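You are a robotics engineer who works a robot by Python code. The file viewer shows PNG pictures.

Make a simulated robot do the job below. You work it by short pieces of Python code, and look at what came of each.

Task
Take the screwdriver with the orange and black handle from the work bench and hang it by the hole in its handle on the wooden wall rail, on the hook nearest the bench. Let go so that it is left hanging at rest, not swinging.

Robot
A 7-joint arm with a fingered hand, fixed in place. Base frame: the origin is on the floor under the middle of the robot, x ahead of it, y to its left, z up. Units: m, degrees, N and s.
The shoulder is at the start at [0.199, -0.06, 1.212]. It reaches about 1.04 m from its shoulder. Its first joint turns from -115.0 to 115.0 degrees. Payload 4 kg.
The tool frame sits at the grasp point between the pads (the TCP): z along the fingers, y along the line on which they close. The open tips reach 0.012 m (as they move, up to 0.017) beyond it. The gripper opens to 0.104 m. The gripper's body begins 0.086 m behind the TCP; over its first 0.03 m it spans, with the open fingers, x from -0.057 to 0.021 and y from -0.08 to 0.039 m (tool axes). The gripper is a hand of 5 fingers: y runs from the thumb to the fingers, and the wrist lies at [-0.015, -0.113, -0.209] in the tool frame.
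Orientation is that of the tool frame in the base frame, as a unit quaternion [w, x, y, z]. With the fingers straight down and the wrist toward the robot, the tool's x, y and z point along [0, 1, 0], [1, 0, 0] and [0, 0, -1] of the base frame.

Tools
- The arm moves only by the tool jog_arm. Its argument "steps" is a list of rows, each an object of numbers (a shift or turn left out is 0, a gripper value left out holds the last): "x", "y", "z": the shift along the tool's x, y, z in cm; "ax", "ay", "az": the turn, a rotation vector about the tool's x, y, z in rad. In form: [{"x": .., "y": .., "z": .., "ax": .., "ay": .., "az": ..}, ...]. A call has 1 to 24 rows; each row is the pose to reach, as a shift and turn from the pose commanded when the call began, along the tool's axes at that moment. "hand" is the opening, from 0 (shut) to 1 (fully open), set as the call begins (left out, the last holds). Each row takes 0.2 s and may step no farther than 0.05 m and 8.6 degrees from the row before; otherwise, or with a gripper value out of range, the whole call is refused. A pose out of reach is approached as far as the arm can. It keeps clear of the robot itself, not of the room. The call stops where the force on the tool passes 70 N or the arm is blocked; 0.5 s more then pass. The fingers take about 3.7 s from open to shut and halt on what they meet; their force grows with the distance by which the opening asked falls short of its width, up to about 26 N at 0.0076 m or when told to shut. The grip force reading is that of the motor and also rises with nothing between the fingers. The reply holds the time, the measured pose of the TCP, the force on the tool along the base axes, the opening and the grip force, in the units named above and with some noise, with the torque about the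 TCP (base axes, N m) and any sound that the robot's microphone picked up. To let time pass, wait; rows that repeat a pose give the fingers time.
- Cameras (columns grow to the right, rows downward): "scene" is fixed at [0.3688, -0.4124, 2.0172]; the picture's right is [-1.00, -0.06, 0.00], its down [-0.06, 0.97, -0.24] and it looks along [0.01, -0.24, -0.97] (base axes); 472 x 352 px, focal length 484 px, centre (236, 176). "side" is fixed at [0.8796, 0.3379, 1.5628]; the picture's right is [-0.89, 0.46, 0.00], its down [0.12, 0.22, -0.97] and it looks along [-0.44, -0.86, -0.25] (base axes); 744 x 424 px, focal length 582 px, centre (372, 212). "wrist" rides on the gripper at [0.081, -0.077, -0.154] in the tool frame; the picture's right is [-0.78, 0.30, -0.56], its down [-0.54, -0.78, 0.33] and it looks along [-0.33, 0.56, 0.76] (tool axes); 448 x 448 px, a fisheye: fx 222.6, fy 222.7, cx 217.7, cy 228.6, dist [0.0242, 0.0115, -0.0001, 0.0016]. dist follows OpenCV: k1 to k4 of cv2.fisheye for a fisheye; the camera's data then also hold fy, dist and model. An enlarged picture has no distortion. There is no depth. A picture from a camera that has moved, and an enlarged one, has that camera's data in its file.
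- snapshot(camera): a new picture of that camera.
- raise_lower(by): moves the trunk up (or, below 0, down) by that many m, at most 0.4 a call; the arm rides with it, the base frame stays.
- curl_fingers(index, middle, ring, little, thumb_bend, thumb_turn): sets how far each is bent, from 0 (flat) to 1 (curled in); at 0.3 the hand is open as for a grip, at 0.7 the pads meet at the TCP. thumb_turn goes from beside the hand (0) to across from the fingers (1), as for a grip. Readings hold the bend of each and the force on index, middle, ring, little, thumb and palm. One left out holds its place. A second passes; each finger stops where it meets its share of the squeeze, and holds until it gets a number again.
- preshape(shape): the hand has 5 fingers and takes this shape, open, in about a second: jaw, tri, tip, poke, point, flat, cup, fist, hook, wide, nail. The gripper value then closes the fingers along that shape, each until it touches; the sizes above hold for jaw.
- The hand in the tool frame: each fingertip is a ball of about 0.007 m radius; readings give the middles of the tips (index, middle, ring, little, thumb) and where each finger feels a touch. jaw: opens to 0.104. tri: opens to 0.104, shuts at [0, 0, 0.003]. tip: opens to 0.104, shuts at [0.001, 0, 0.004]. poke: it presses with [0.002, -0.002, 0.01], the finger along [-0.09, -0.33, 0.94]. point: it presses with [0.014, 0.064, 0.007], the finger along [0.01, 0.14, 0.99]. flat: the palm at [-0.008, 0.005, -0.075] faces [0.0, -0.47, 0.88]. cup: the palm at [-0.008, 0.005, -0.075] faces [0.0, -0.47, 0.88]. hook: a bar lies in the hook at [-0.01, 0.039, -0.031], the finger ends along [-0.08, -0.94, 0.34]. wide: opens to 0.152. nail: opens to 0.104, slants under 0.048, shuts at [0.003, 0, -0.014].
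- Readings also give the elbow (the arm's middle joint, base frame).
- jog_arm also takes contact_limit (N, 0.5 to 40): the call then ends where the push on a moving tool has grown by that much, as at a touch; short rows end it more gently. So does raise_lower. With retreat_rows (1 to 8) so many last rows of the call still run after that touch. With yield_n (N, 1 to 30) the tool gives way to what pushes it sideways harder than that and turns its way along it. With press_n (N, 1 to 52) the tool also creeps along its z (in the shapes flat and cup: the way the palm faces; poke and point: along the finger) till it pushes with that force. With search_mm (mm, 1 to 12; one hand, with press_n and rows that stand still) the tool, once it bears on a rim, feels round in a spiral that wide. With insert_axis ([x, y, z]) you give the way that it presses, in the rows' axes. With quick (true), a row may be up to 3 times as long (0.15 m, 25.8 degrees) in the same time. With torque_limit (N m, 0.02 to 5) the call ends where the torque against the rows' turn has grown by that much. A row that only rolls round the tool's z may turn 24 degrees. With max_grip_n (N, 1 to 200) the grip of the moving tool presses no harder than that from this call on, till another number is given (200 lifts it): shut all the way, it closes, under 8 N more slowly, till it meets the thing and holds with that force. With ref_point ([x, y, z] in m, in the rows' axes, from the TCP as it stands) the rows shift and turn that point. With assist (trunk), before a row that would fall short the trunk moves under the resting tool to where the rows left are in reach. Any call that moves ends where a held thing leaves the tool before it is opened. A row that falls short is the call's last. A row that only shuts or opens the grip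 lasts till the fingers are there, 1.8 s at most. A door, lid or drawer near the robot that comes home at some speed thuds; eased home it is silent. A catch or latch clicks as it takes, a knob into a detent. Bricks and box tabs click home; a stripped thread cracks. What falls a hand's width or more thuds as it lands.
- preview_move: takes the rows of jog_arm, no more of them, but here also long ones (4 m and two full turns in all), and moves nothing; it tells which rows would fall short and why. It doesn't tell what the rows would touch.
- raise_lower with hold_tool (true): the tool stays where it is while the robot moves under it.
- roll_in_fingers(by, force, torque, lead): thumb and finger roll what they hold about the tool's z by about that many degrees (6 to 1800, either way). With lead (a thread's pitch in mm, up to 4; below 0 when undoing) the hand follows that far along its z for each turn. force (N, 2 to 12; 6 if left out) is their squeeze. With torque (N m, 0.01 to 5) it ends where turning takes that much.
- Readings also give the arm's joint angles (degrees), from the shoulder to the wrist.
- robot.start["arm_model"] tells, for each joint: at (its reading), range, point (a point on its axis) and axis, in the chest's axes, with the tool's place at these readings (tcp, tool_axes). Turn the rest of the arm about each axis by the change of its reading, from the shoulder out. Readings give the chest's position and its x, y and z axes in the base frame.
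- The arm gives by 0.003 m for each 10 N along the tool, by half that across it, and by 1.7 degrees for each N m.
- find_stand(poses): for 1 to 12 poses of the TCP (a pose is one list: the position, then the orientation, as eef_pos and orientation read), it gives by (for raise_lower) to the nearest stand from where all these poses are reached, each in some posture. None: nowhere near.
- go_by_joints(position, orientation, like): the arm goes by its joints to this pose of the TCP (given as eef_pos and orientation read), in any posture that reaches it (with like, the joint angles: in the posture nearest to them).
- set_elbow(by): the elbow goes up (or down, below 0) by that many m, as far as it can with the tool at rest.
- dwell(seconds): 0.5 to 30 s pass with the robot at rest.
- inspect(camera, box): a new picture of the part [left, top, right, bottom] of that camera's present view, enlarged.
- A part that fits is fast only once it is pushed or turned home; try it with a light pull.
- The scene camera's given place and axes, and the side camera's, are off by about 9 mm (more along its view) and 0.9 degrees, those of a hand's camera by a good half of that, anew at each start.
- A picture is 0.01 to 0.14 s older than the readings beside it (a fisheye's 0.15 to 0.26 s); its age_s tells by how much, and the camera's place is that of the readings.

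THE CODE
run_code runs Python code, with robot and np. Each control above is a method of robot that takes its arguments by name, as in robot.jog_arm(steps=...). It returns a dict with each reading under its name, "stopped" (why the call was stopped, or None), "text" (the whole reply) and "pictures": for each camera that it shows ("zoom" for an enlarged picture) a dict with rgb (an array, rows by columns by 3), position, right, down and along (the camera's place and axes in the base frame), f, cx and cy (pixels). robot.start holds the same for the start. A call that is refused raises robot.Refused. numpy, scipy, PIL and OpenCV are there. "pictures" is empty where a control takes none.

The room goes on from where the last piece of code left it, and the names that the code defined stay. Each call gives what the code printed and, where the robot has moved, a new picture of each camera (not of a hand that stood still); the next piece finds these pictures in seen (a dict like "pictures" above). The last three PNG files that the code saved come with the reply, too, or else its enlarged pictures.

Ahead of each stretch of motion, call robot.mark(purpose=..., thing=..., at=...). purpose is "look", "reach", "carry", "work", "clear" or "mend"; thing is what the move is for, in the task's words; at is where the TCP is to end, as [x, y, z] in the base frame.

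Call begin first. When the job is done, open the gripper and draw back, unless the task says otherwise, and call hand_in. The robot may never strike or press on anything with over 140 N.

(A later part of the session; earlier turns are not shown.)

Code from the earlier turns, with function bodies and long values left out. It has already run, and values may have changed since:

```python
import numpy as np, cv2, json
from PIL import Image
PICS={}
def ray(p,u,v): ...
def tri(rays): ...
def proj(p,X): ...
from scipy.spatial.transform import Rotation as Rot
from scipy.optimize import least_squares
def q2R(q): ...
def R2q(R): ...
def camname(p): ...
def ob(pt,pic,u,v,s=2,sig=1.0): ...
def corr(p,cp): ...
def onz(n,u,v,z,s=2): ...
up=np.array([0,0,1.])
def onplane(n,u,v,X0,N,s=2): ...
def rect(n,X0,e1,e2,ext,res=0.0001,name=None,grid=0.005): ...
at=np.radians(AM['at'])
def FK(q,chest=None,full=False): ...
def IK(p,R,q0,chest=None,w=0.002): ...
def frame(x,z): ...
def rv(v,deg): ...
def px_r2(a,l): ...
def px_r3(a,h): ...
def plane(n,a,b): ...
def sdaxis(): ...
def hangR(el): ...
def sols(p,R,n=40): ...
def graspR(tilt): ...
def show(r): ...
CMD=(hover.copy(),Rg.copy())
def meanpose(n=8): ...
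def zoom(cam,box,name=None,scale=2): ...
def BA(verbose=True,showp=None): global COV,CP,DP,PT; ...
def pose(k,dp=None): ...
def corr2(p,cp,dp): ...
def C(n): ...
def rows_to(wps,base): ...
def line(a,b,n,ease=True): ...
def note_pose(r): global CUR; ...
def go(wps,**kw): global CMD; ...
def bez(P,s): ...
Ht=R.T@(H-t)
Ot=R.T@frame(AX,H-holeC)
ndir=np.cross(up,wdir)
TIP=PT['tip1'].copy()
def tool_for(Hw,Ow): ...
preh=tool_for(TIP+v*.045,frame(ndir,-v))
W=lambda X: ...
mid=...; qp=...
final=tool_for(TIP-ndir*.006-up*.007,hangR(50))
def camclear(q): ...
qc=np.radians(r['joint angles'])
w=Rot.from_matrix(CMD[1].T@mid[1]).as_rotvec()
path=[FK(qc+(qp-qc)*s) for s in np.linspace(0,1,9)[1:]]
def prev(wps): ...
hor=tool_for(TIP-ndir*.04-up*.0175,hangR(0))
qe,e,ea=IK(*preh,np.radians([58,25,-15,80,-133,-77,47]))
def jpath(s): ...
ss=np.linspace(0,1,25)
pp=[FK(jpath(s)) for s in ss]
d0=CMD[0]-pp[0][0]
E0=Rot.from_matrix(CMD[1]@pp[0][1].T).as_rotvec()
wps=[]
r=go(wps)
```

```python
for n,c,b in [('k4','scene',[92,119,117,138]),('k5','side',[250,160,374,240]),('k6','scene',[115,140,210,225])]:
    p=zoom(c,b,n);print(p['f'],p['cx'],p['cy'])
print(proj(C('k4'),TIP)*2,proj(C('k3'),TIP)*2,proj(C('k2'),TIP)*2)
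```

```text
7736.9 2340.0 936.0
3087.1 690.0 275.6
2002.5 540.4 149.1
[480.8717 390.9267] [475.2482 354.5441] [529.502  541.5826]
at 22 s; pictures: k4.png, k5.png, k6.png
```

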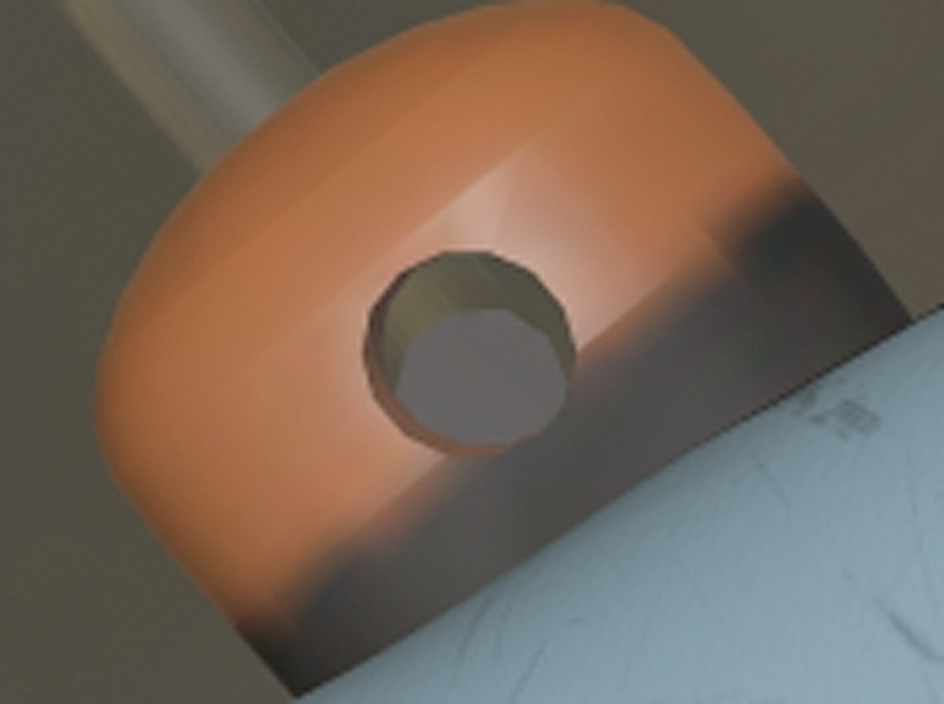

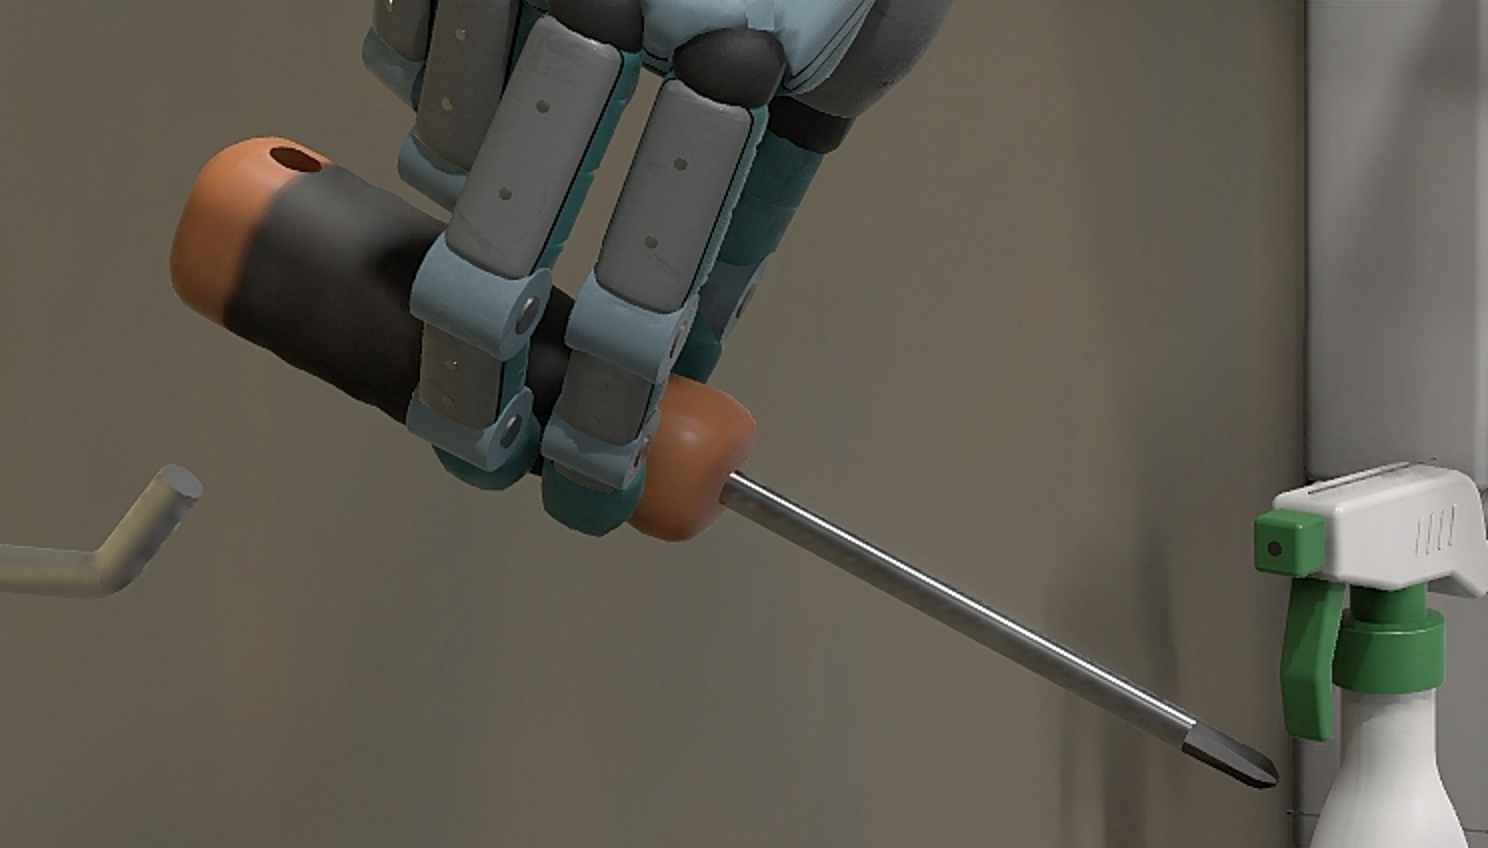

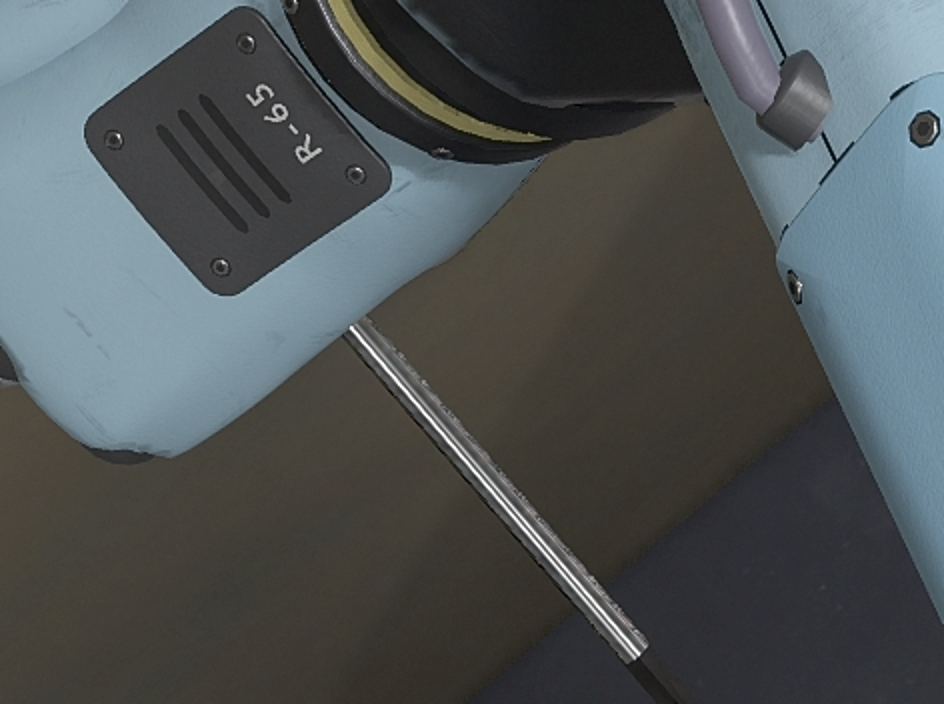

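```python
for nm,uv in [('Tpl1',(221,267)),('Tpl2',(113,139)),('Tpl3',(355,174)),('Tpl4',(246,43))]:ob(nm,'k6',*uv)
BA(showp=['tip1','tip4','root1'])
wdir=PT['tip4']-PT['tip1'];wdir[2]=0;wdir/=np.linalg.norm(wdir);ndir=np.cross(up,wdir)
TIP,res=tri([ray(C('a1'),595/2,593/2),ray(C('b2'),624.5,137)]);print(TIP,res)
front,res=tri([ray(C('k4'),470/2,354/2),ray(C('k2'),657/2,180/2)]);print(front,res,W(front))
pl=[plane('k5',np.array([274,246])/2,np.array([1189,736])/2),plane('k6',np.array([356,326])/2,np.array([637,655])/2),plane('k1',np.array([0,83])/2,np.array([425,338])/2)]
far,res=tri([ray(C('k5'),1189/2,736/2),ray(C('k6'),637/2,655/2)]);print(far,res,W(far))
o,d=ray(C('k4'),484/2,346/2);back=o+d*(np.linalg.norm(front-o)+.0316)
Hw=(front+back)/2;AXw=far-Hw;print(np.linalg.norm(AXw));AXw/=np.linalg.norm(AXw);hz=(back-front)/np.linalg.norm(back-front)
print('perp',np.degrees(AXw@hz))
for o,N in pl:print((Hw-o)@N,(far-o)@N)
hz-=AXw*(hz@AXw);Ow=frame(AXw,hz)
t,R=CMD
print('old',Ht,Ot);Ht=R.T@(Hw-t);Ot=R.T@Ow;print(Ht,Ot)
print('in hook frame',W(Hw),np.stack([ndir,wdir,up])@Ow)
im=rect('b2',TIP,ndir,up,[-.03,.01,-.027,.008],res=.00004,name='r1.png')
print('lateral',[W(onplane('a1',u,v,TIP-up*.0176,up)) for u,v in [(243,178),(310,254),(535,520)]])
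```

```text
cost 30.10107187984142 153
scene [-13.9036  -0.8157   0.3205] [-0.2693 -0.2893 -0.5977] sd [0.8143 0.9317 1.076 ] [0.0627 0.0546 0.0825]
side [  1.0992  -0.9519 -10.7414] [-0.0012 -0.0131 -0.2052] sd [1.7538 1.3274 1.429 ] [0.0429 0.0797 0.0709]
wrist [-0.0062  5.2086 -0.6193] [ 0.2763 -0.3127 -0.0038] sd [0.7066 0.7171 0.7457] [0.0841 0.0758 0.0906]
pose 0 [-0.0939  0.1338 -0.27  ] [ 0.0346 -0.0365  0.0218]
pose 1 [ 0.0076 -0.1498  0.1145] [0.1153 0.0512 0.0025]
pose 2 [-0.0473  0.0985  0.0973] [-0.0795 -0.0553 -0.0161]
pose 7 [ 0.0671 -0.1022  0.0486] [ 0.0081  0.0075 -0.0007]
root1 [ 0.6623 -0.6965  1.2994] [0.7 1.2 1.3]
tip1 [ 0.6016 -0.6362  1.3175] [0.5 0.6 1. ]
tip4 [ 0.9192 -0.3182  1.3175] [1.  1.1 1.1]
[ 0.6015 -0.6363  1.3175] [np.float64(9.68018465175542e-06), np.float64(9.680184651751103e-06)]
[ 0.5848 -0.62    1.3735] [np.float64(8.013963833615166e-06), np.float64(8.013963833785815e-06)] [ 0.0234 -0.0003  0.056 ]
[ 0.4738 -0.5127  1.2885] [np.float64(0.0002724462423303296), np.float64(0.0002724462423304203)] [ 0.1777 -0.0028 -0.029 ]
0.1755930853631818
perp -0.3186026260017082
0.00021196430816649466 -8.477545246008821e-05
0.00036352104702696555 7.446039044748472e-05
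0.0021899259888453564 0.002290367947601992
old [-0.0631 -0.0004  0.002 ] [[ 1.      0.0005 -0.0085]
 [ 0.0001  0.9976  0.0697]
 [ 0.0085 -0.0697  0.9975]]
[-0.0636 -0.0012  0.0023] [[ 0.9999  0.0114 -0.0012]
 [-0.0113  0.9989  0.0465]
 [ 0.0018 -0.0465  0.9989]]
in hook frame [ 0.0169 -0.0008  0.0416] [[ 0.9156 -0.0008 -0.402 ]
 [-0.0118  0.9995 -0.0288]
 [-0.4018 -0.0311 -0.9152]]
lateral [array([-0.085 ,  0.0002, -0.0176]), array([-0.0704, -0.0001, -0.0176]), array([-0.0211, -0.0002, -0.0176])]
at 22 s; pictures: r1.png
```

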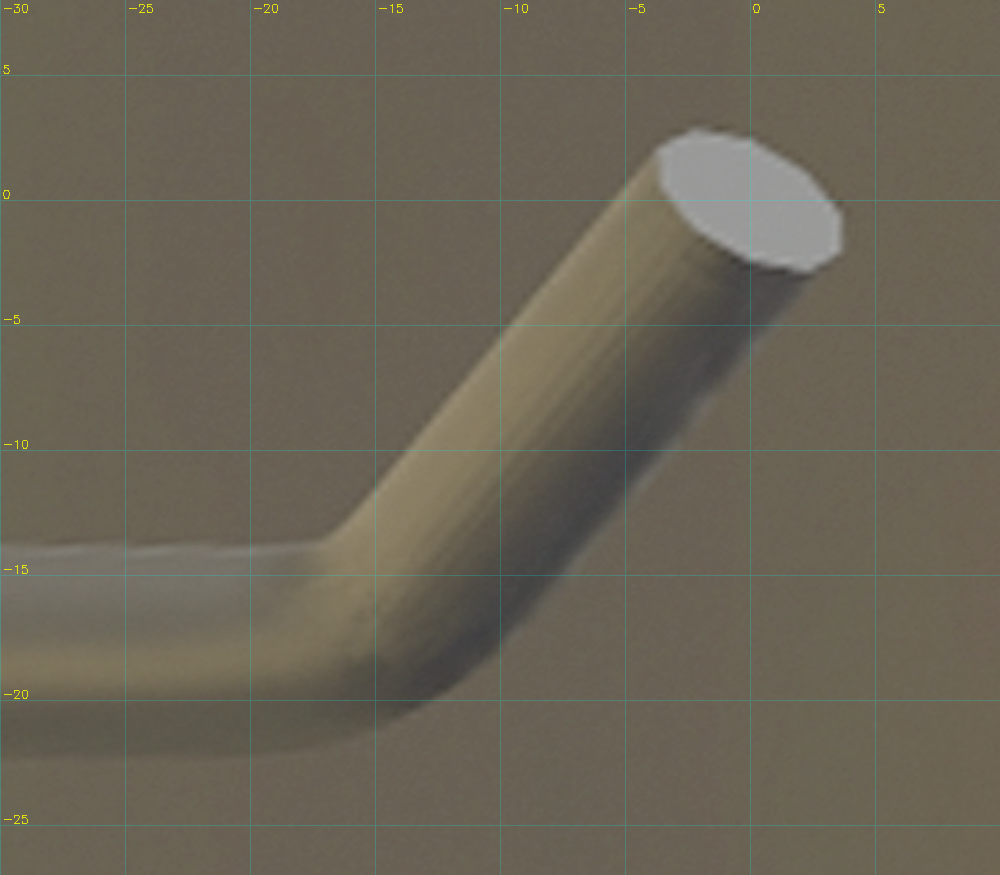

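```python
EL=50.2
def udir(el): return np.cos(np.radians(el))*ndir+np.sin(np.radians(el))*up
def objpath(a,b,n,ease=True): return [tool_for(*x) for x in line(a,b,n,ease)]
def obj(): return CMD[0]+CMD[1]@Ht,CMD[1]@Ot
goal=(TIP+udir(EL)*.022,hangR(EL))
wps=objpath(obj(),goal,7)
r=go(wps)
def pics(tag):
    zoom('scene',[115,140,210,225],tag+'s',0)
    zoom('wrist',[130,195,270,335],tag+'w',0)
    zoom('side',[235,175,365,275],tag+'c',0)
    a=zoom('scene',[88,114,121,139],tag+'a');b=zoom('side',[225,180,295,228],tag+'b')
    im=np.zeros((424,744+472,3),np.uint8);im[:,:744]=PICS[tag+'c']['rgb'];im[:352,744:]=PICS[tag+'s']['rgb']
    Image.fromarray(np.clip((im/255.)**.75*255,0,255).astype(np.uint8)).save(tag+'c.png')
    Hh,O=obj()
    print('expect front',proj(C(tag+'a'),Hh-O[:,2]*.0158)*2,proj(C(tag+'b'),Hh-O[:,2]*.0158)*2,'far',proj(C(tag+'c'),Hh+O[:,0]*.1756),proj(C(tag+'s'),Hh+O[:,0]*.1756)+[744,0])
pics('l')
```

```text
clock: 23.4
eef_pos: [0.5572, -0.5889, 1.2957]
orientation: [0.304, 0.373, 0.864, -0.149]
contact_force: [-0.4, 0.7, -0.6]
ft_torque: [-0.04, 0.02, -0.02]
width: 0.019
grasp_force: 25.8
shape: tri
bend: [0.64, 0.63, 1.0, 1.0, 0.62, 1.0]
finger forces: [11.9, 13.0, 0.0, 0.1, 24.4, 0.0]
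fingertips: [[0.0092, 0.0148, 0.0037], [-0.0088, 0.0163, 0.0049], [-0.0257, -0.0048, -0.0662], [-0.037, -0.0058, -0.0699], [-0.0001, -0.0186, 0.0034]]
touch: [[0.0087, 0.0121, 0.0037], [-0.0097, 0.0125, 0.0041], -, -, [-0.0004, -0.0136, 0.0017]]
joint angles: [88.5, 22.7, 25.7, 93.7, -132.8, -53.6, 31.8]
elbow: [0.2218, -0.2543, 1.5898]
joints allow a turn about the tool's z of: [340.0, -230.0]
trunk travel left (down, up): [-0.747, 0.163]
chest position: [0.2008, -0.0011, 1.2098]
chest axes: [[1.0, 0.0, -0.0006], [0.0, 1.0, 0.0011], [0.0006, -0.0011, 1.0]]
pose 8 err [-0.2331  0.4669  0.2394] [0.2044 0.2112 0.0494]
expect front [613.9868 596.1286] [932.8182 181.8682] far [533.9491 382.1725] [1029.3454  301.9851]
at 23 s; pictures: scene, wrist, side, la.png, lb.png, lc.png
```

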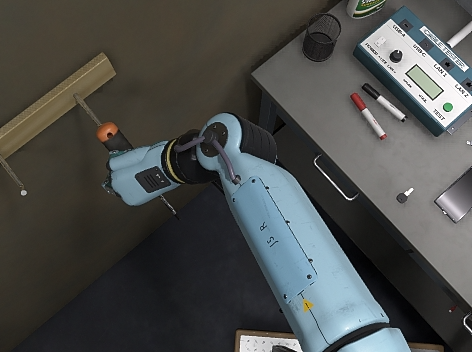

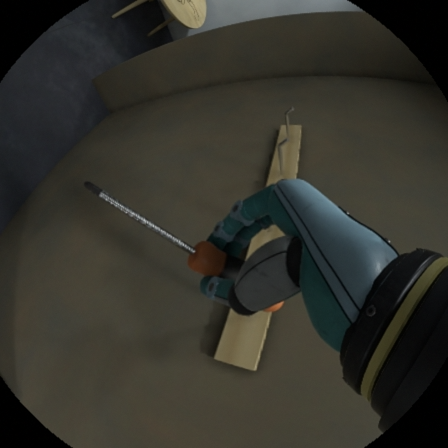

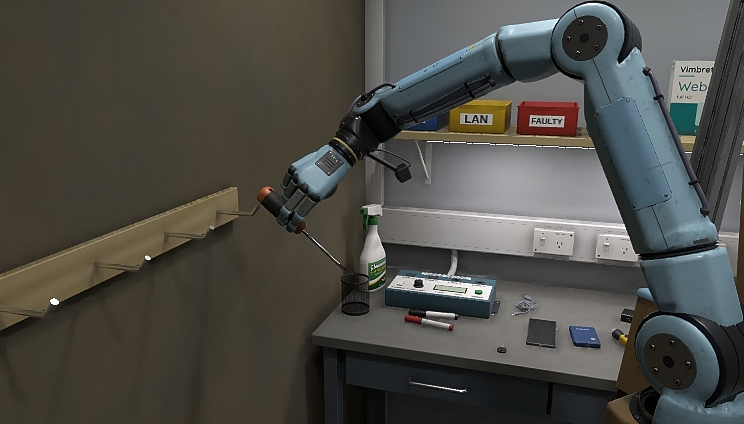

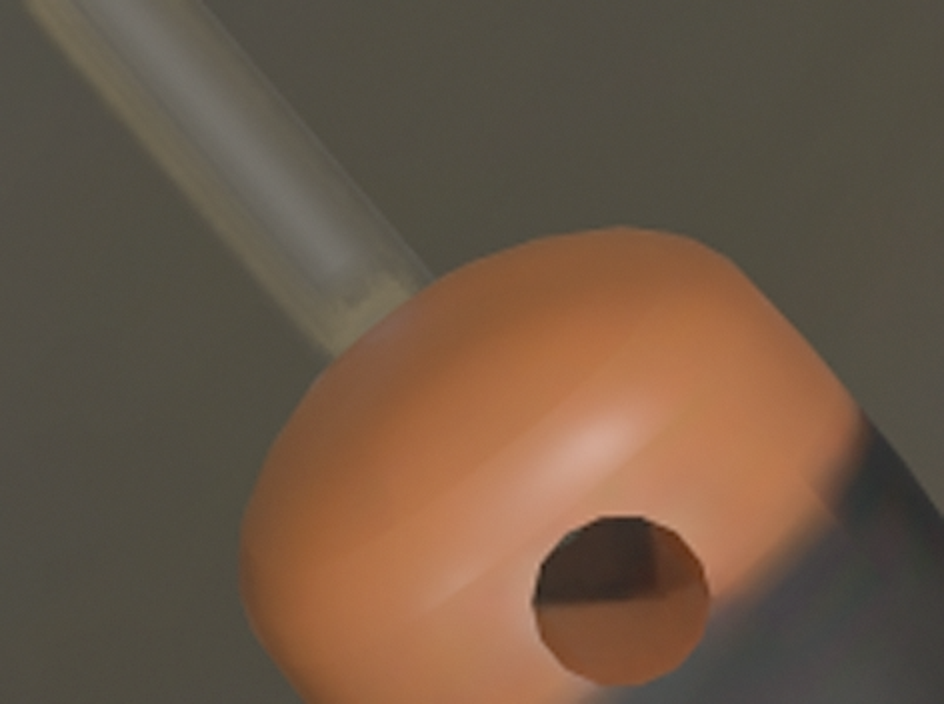

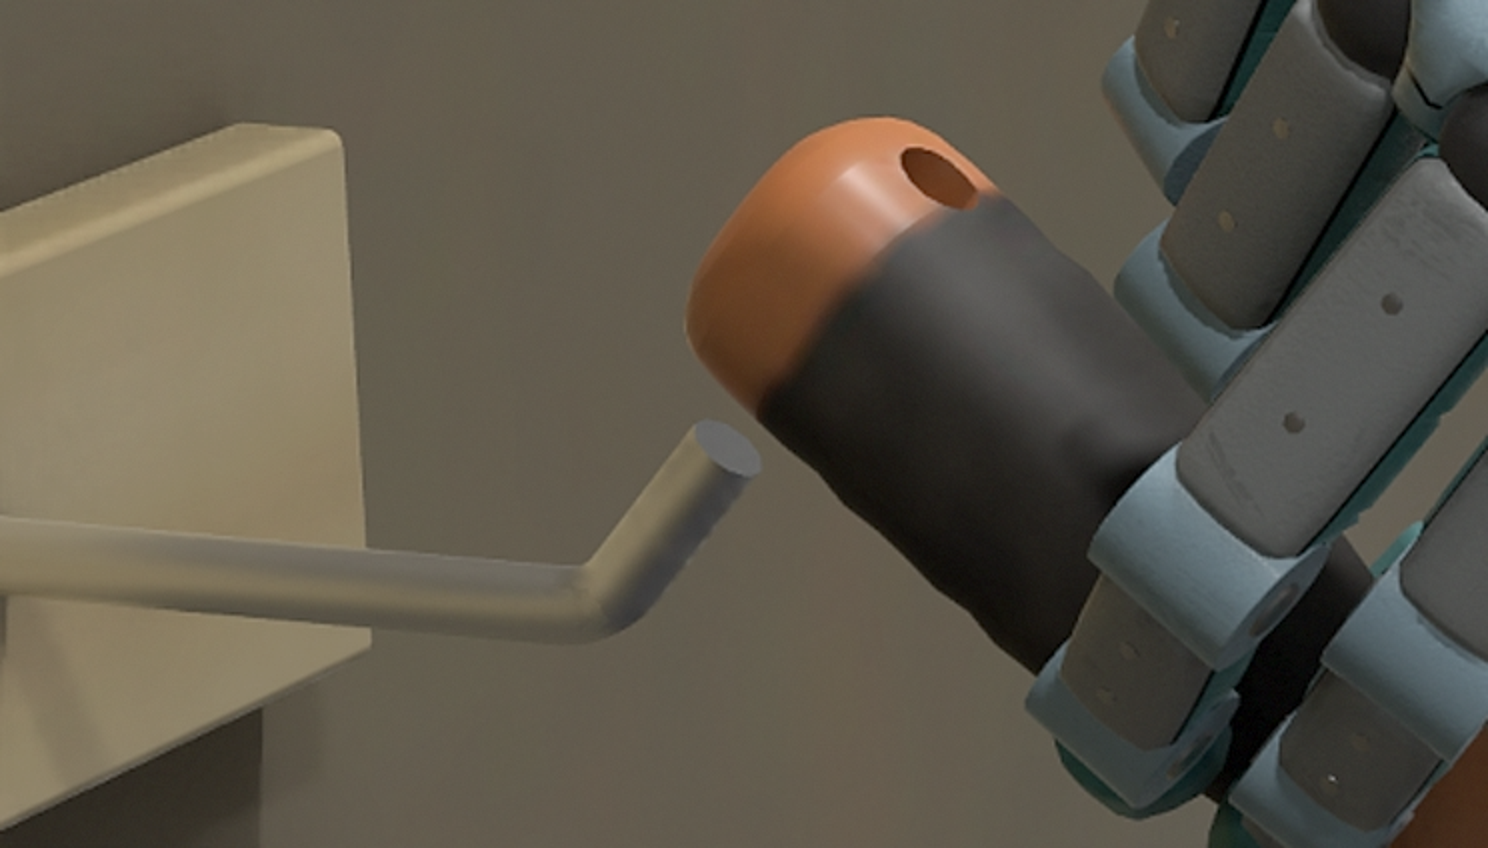

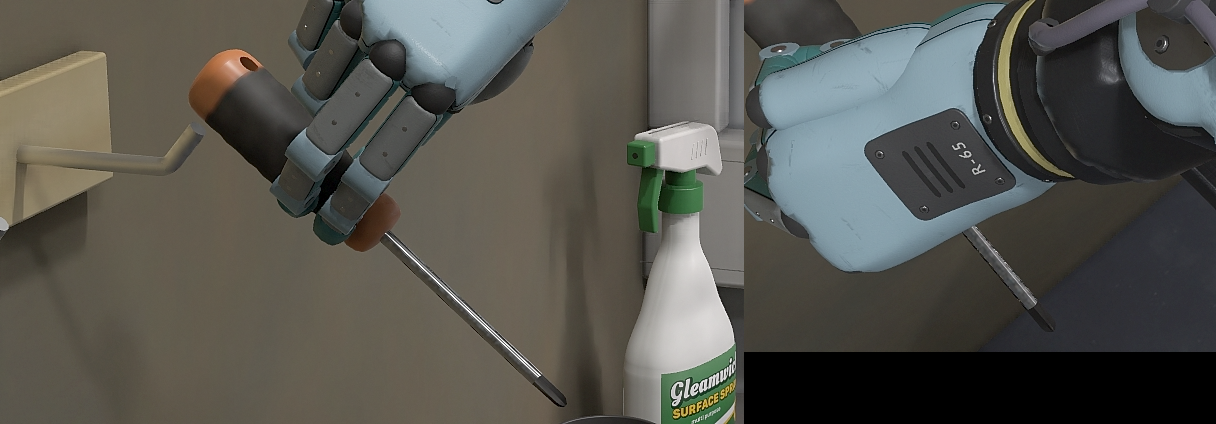

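```python
front,res=tri([ray(C('la'),621.5/2,600/2),ray(C('lb'),939/2,179/2)])
far,res2=tri([ray(C('lc'),536.5,379.5),ray(C('ls'),1032.5-744,305.5)])
Hh,O=obj();print(O.T@(front-Hh),res,O.T@(far-Hh),res2)
dl=O.T@(front-Hh)-[0,0,-.0158]
Ht=Ht+Ot@dl
wps=[tool_for(TIP+udir(EL)*d,hangR(EL)) for d in [.0215,.020,.018,.016,.014,.012,.010,.008,.006,.004,.002,0.0]]
r=go(wps,contact_limit=2.5)
pics('m')
```

```text
[ 0.0002 -0.0002 -0.0164] [np.float64(2.4697732998743985e-05), np.float64(2.469773299860876e-05)] [ 0.1761  0.0001 -0.0021] [np.float64(0.0005048396134766313), np.float64(0.000504839613476417)]
clock: 26.2
eef_pos: [0.5679, -0.6018, 1.2783]
orientation: [0.304, 0.375, 0.863, -0.15]
contact_force: [0.3, -0.1, 0.2]
ft_torque: [0.0, -0.03, -0.06]
width: 0.0186
grasp_force: 25.8
shape: tri
bend: [0.65, 0.63, 1.0, 1.0, 0.62, 1.0]
finger forces: [10.5, 13.8, 0.0, 0.0, 25.7, 0.0]
fingertips: [[0.0091, 0.0145, 0.0027], [-0.0065, 0.0161, 0.0028], [-0.0257, -0.0048, -0.0662], [-0.037, -0.0058, -0.0699], [0.0001, -0.0187, 0.0024]]
touch: [[0.0087, 0.0092, 0.0041], [-0.0084, 0.0121, 0.0032], -, -, [-0.0008, -0.0148, 0.002]]
joint angles: [87.0, 25.3, 25.2, 92.6, -132.9, -52.0, 31.2]
elbow: [0.2278, -0.2748, 1.5792]
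joints allow a turn about the tool's z of: [340.0, -230.0]
trunk travel left (down, up): [-0.747, 0.163]
chest position: [0.2008, -0.0011, 1.2099]
chest axes: [[1.0, 0.0, -0.0006], [0.0, 1.0, 0.0011], [0.0006, -0.0011, 1.0]]
pose 9 err [-0.0291 -2.1974  0.0454] [0.3905 0.1675 0.2548]
expect front [534.7871 504.8666] [812.5456 337.5703] far [502.5833 417.1362] [1012.9127  282.763 ]
at 26 s; pictures: scene, wrist, side, ma.png, mb.png, mc.png
```

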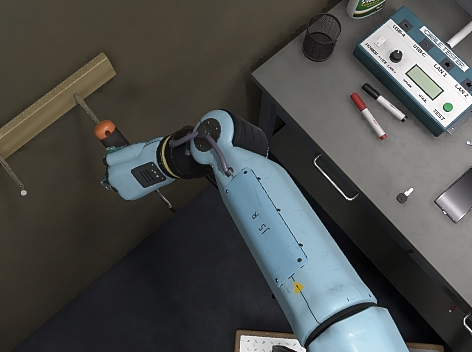

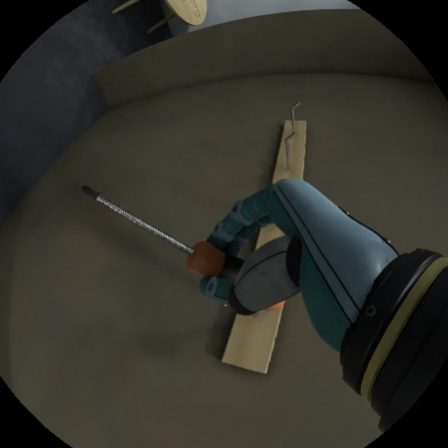

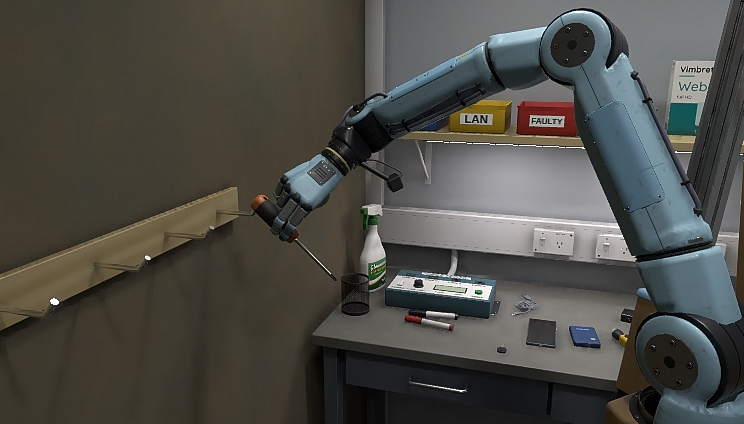

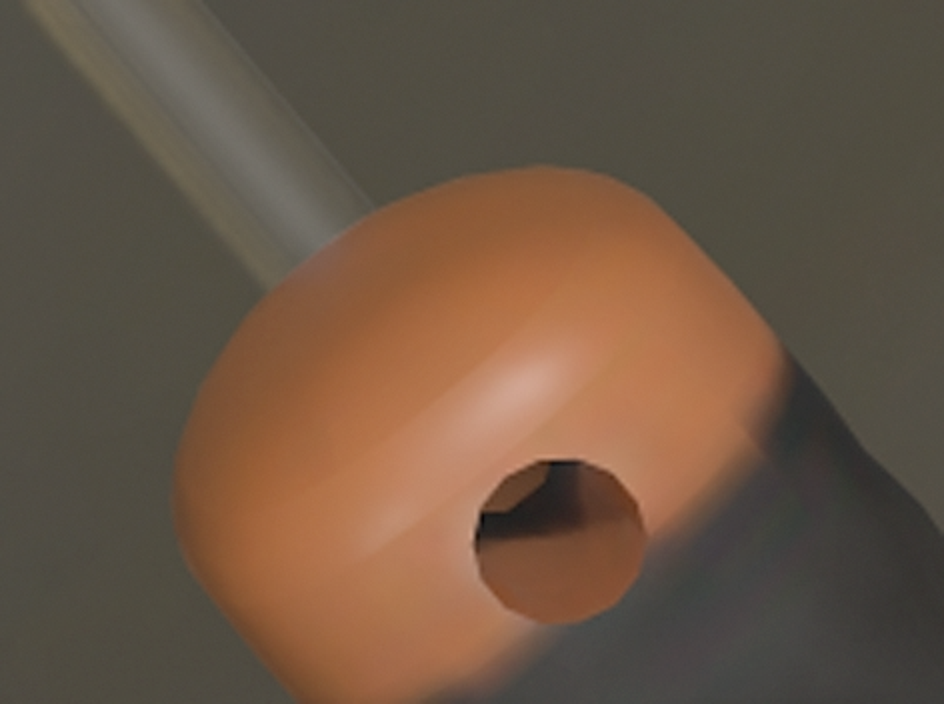

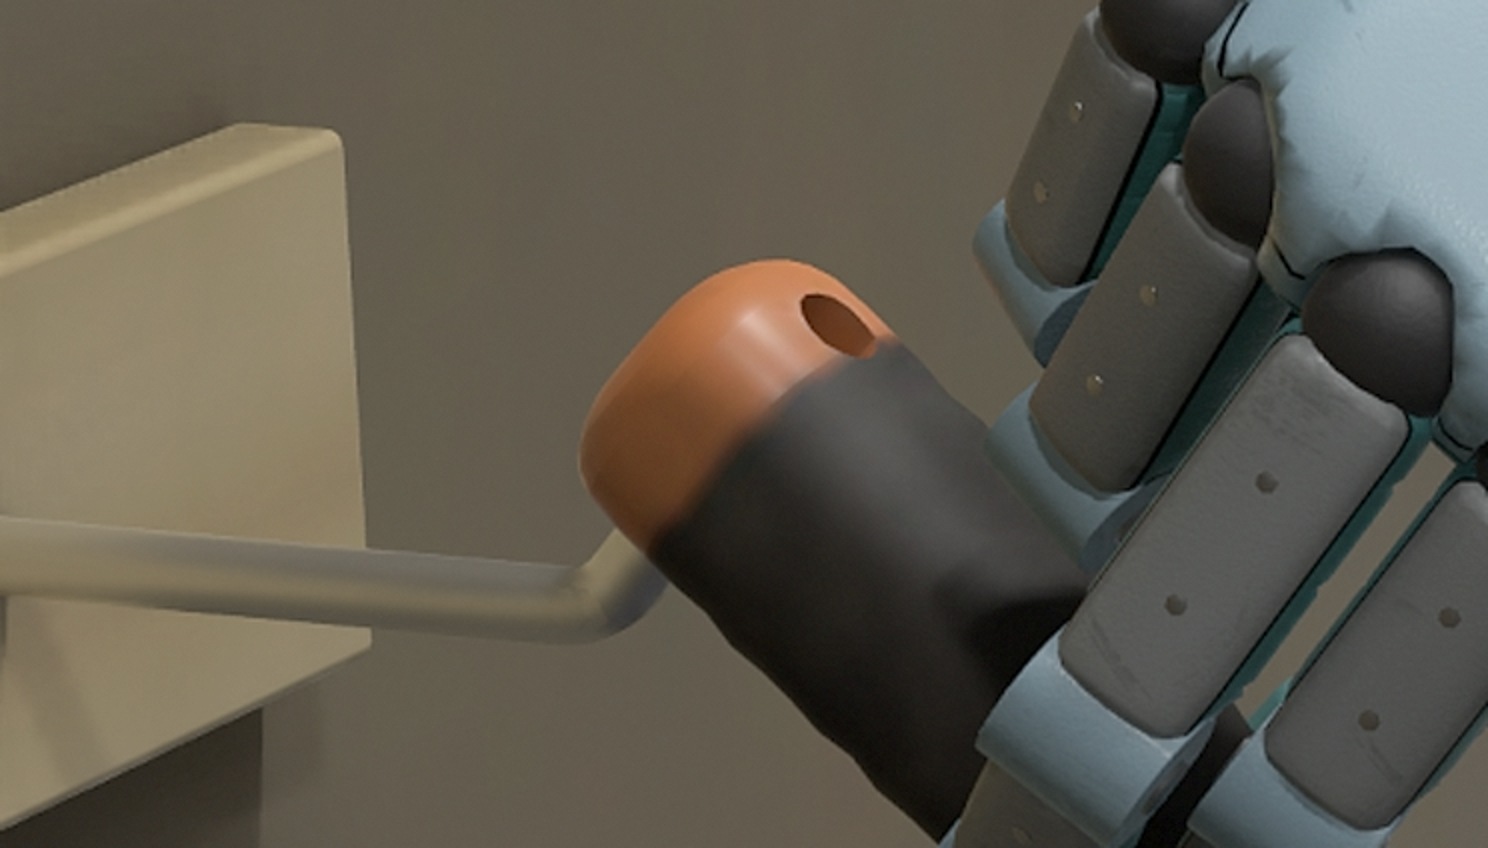

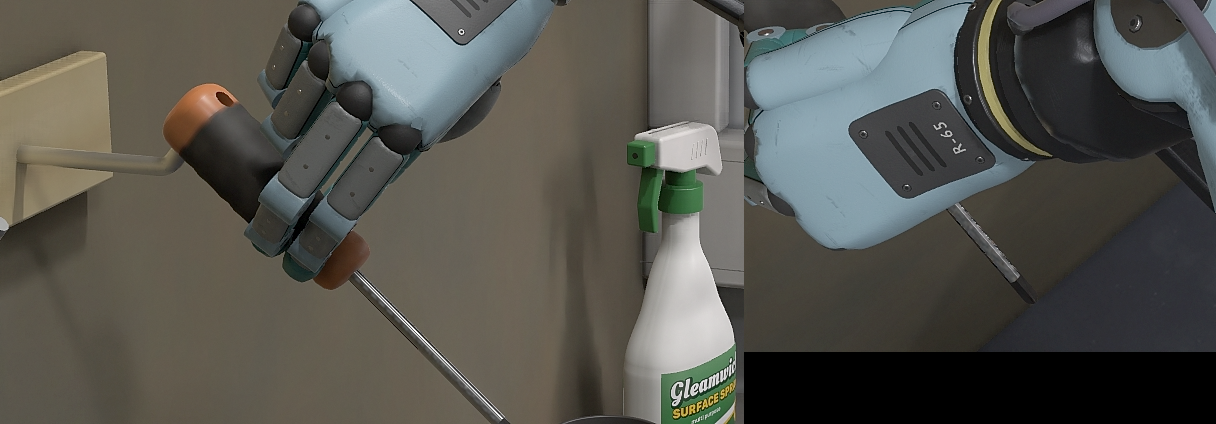

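```python
def sdpose(tag,fa,fb,cpt,spt,verbose=True):
    front,res=tri([ray(C(tag+'a'),fa[0]/2,fa[1]/2),ray(C(tag+'b'),fb[0]/2,fb[1]/2)])
    o1,d1=ray(C(tag+'c'),*cpt);o2,d2=ray(C(tag+'s'),spt[0]-744,spt[1])
    def mk(x):
        O=hangR(x[0])@rv([0,0,1],x[1]);return front+O[:,2]*.0158,O
    def f(x):
        Hh,O=mk(x);out=[]
        for o,d in((o1,d1),(o2,d2)):
            N=np.cross(d,O[:,0]);out.append((Hh-o)@N/np.linalg.norm(N)*1000)
        return out
    s=least_squares(f,[45,0]);Hh,O=mk(s.x)
    print('el,yaw',s.x,'centre',W(Hh)*1000,'hook tip in obj',O.T@(TIP-Hh)*1000,'bend',O.T@(TIP-ndir*.015-up*.018-Hh)*1000,np.array(res)*1000)
    return Hh,O
Hh,O=sdpose('m',(560.5,541),(838.5,325.5),(500,421),(1016,278.5))
print(CMD[1].T@(Hh-CMD[0]),Ht,np.degrees(Rot.from_matrix(Ot.T@CMD[1].T@O).as_rotvec()))
```

```text
el,yaw [48.0672 -0.7523] centre [2.6683 0.212  1.8875] hook tip in obj [-0.7208 -0.2215  3.1872] bend [ 0.1488 -0.21   26.6018] [0.0429 0.0429]
[-0.0625 -0.0014 -0.0015] [-0.0633 -0.0014  0.0017] [ 0.014  -2.1328 -0.7522]
at 26 s; pictures: none, as the robot has not moved
```

```python
cmd_l=(goal[0]-(goal[1]@Ot.T)@(Ht-Ot@dl),goal[1]@Ot.T)
for tag,cm,ob_ in [('ls',cmd_l,[(925,209),(880,154),(1003,181),(955,125)]),('ms',CMD,[(907,187),(863,134),(983,160),(936,105)])]:
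    print(tag,[ (np.array(o)-[744,0]-proj(C(tag),cm[0]+cm[1]@PT['Tpl%d'%(i+1)])).round(1) for i,o in enumerate(ob_)])
a=np.hstack([PICS['lw']['rgb'],PICS['mw']['rgb']]);Image.fromarray(np.clip((a/255.)**.6*255,0,255).astype(np.uint8)).resize((1792,896)).save('cmp.png')
```

```text
ls [array([0.4, 0.3]), array([ 0.1, -0.4]), array([2.4, 0.5]), array([-1.6, -0.1])]
ms [array([1. , 0.1]), array([0.7, 0.3]), array([3.7, 1. ]), array([-0.3,  0.1])]
at 26 s; pictures: cmp.png
```

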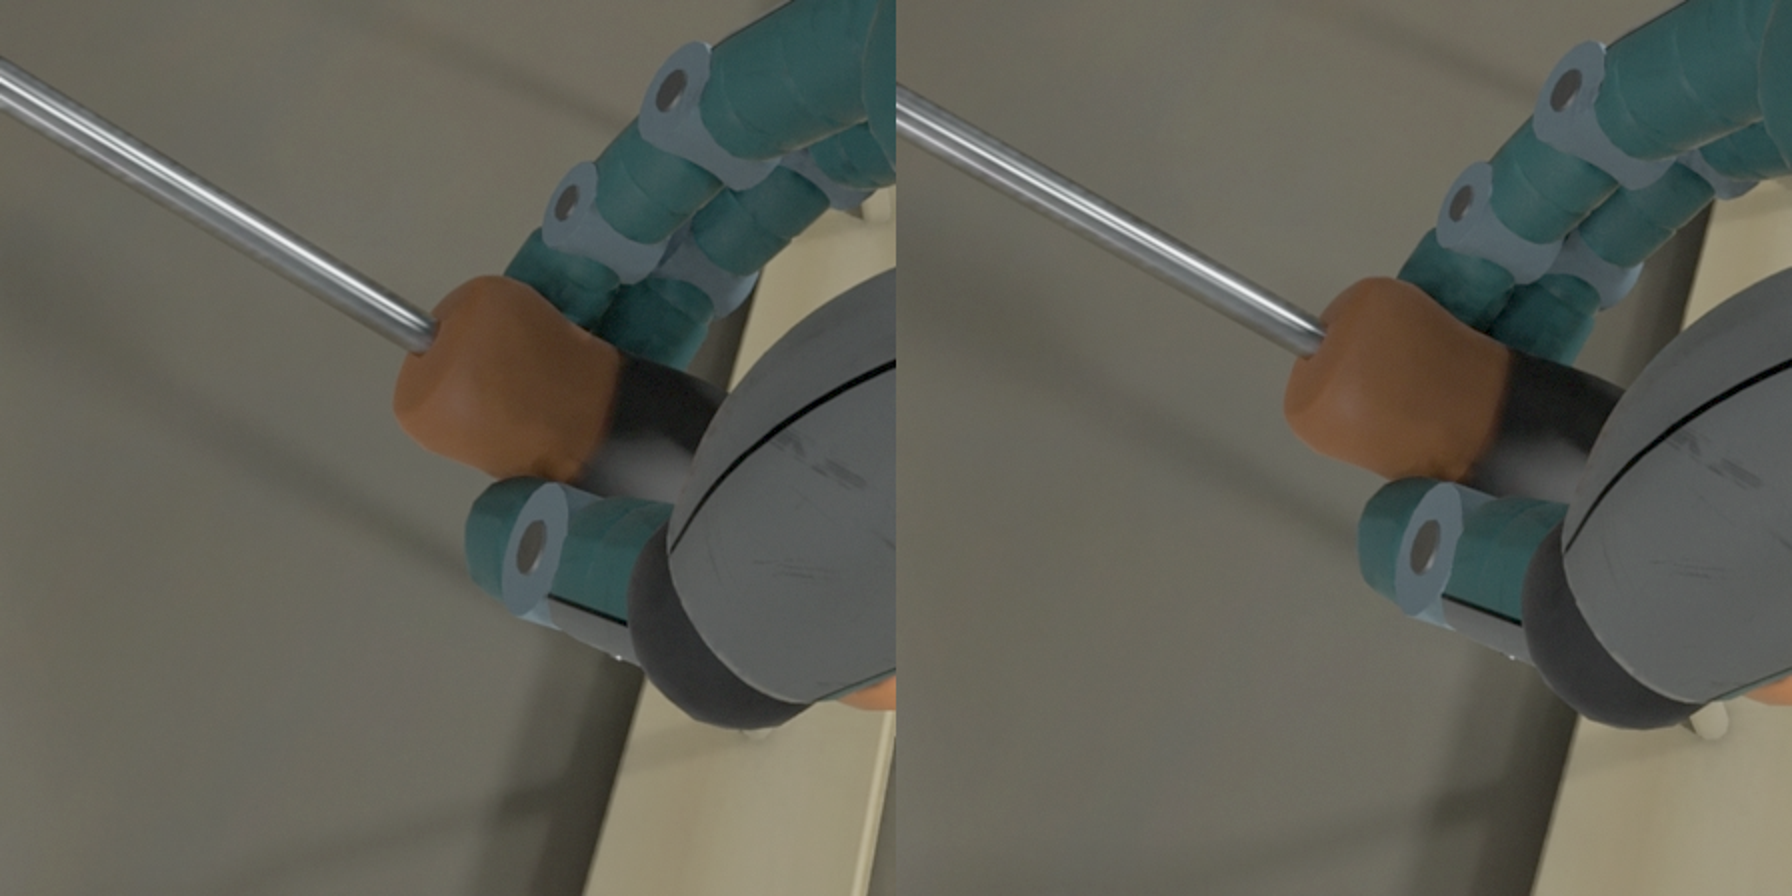

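```python
Ht0,Ot0=Ht.copy(),Ot.copy()
Ht=CMD[1].T@(Hh-CMD[0]);Ot=CMD[1].T@O
w1=objpath((Hh,O),(TIP+udir(EL)*.0015,hangR(EL)@rv([0,0,1],-.3)),3,False)
w2=[tool_for(TIP+udir(EL)*d,hangR(EL)) for d in [0,-.0015,-.003,-.0045,-.0055]]
r=go(w1+w2+[w2[-1]]*3,contact_limit=3)
def pics(tag,cb=[225,180,355,295],sb=[115,140,210,225],ab=[85,113,121,140],bb=[222,183,292,231]):
    zoom('scene',sb,tag+'s',0)
    zoom('wrist',[130,195,270,335],tag+'w',0)
    zoom('side',cb,tag+'c',0)
    a=zoom('scene',ab,tag+'a');b=zoom('side',bb,tag+'b')
    im=np.zeros((424,744+472,3),np.uint8);im[:,:744]=PICS[tag+'c']['rgb'];im[:352,744:]=PICS[tag+'s']['rgb']
    Image.fromarray(np.clip((im/255.)**.75*255,0,255).astype(np.uint8)).save(tag+'c.png')
    Hh,O=obj()
    print('expect front',proj(C(tag+'a'),Hh-O[:,2]*.0158)*2,proj(C(tag+'b'),Hh-O[:,2]*.0158)*2,'far',proj(C(tag+'c'),Hh+O[:,0]*.1756),proj(C(tag+'s'),Hh+O[:,0]*.1756)+[744,0])
pics('n')
```

```text
clock: 28.6
eef_pos: [0.5716, -0.6034, 1.2738]
orientation: [0.289, 0.378, 0.868, -0.14]
contact_force: [-0.9, 0.2, -0.9]
mean force: [0.14, -0.22, -0.37]
ft_torque: [-0.01, -0.02, -0.02]
width: 0.019
grasp_force: 26.4
shape: tri
bend: [0.65, 0.63, 1.0, 1.0, 0.61, 1.0]
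finger forces: [9.9, 13.3, 0.0, 0.0, 24.4, 0.1]
fingertips: [[0.0075, 0.0144, 0.0029], [-0.0065, 0.0161, 0.0028], [-0.0257, -0.0048, -0.0662], [-0.037, -0.0058, -0.0699], [0.0001, -0.0187, 0.0024]]
touch: [[0.0084, 0.0108, 0.0043], [-0.0076, 0.012, 0.0026], -, -, [-0.0016, -0.0151, 0.0016]]
joint angles: [85.4, 26.5, 24.1, 90.7, -134.7, -53.1, 34.2]
elbow: [0.2311, -0.279, 1.5744]
joints allow a turn about the tool's z of: [350.0, -230.0]
trunk travel left (down, up): [-0.747, 0.163]
chest position: [0.2008, -0.0012, 1.2098]
chest axes: [[1.0, 0.0, -0.0006], [0.0, 1.0, 0.0011], [0.0006, -0.0011, 1.0]]
pose 10 err [-0.0956 -0.8951 -0.1402] [ 0.0557  0.1396 -0.2162]
expect front [551.5314 472.9766] [835.7834 323.0996] far [515.6284 351.8083] [1008.9222  278.0951]
at 29 s; pictures: scene, wrist, side, na.png, nb.png, nc.png
```

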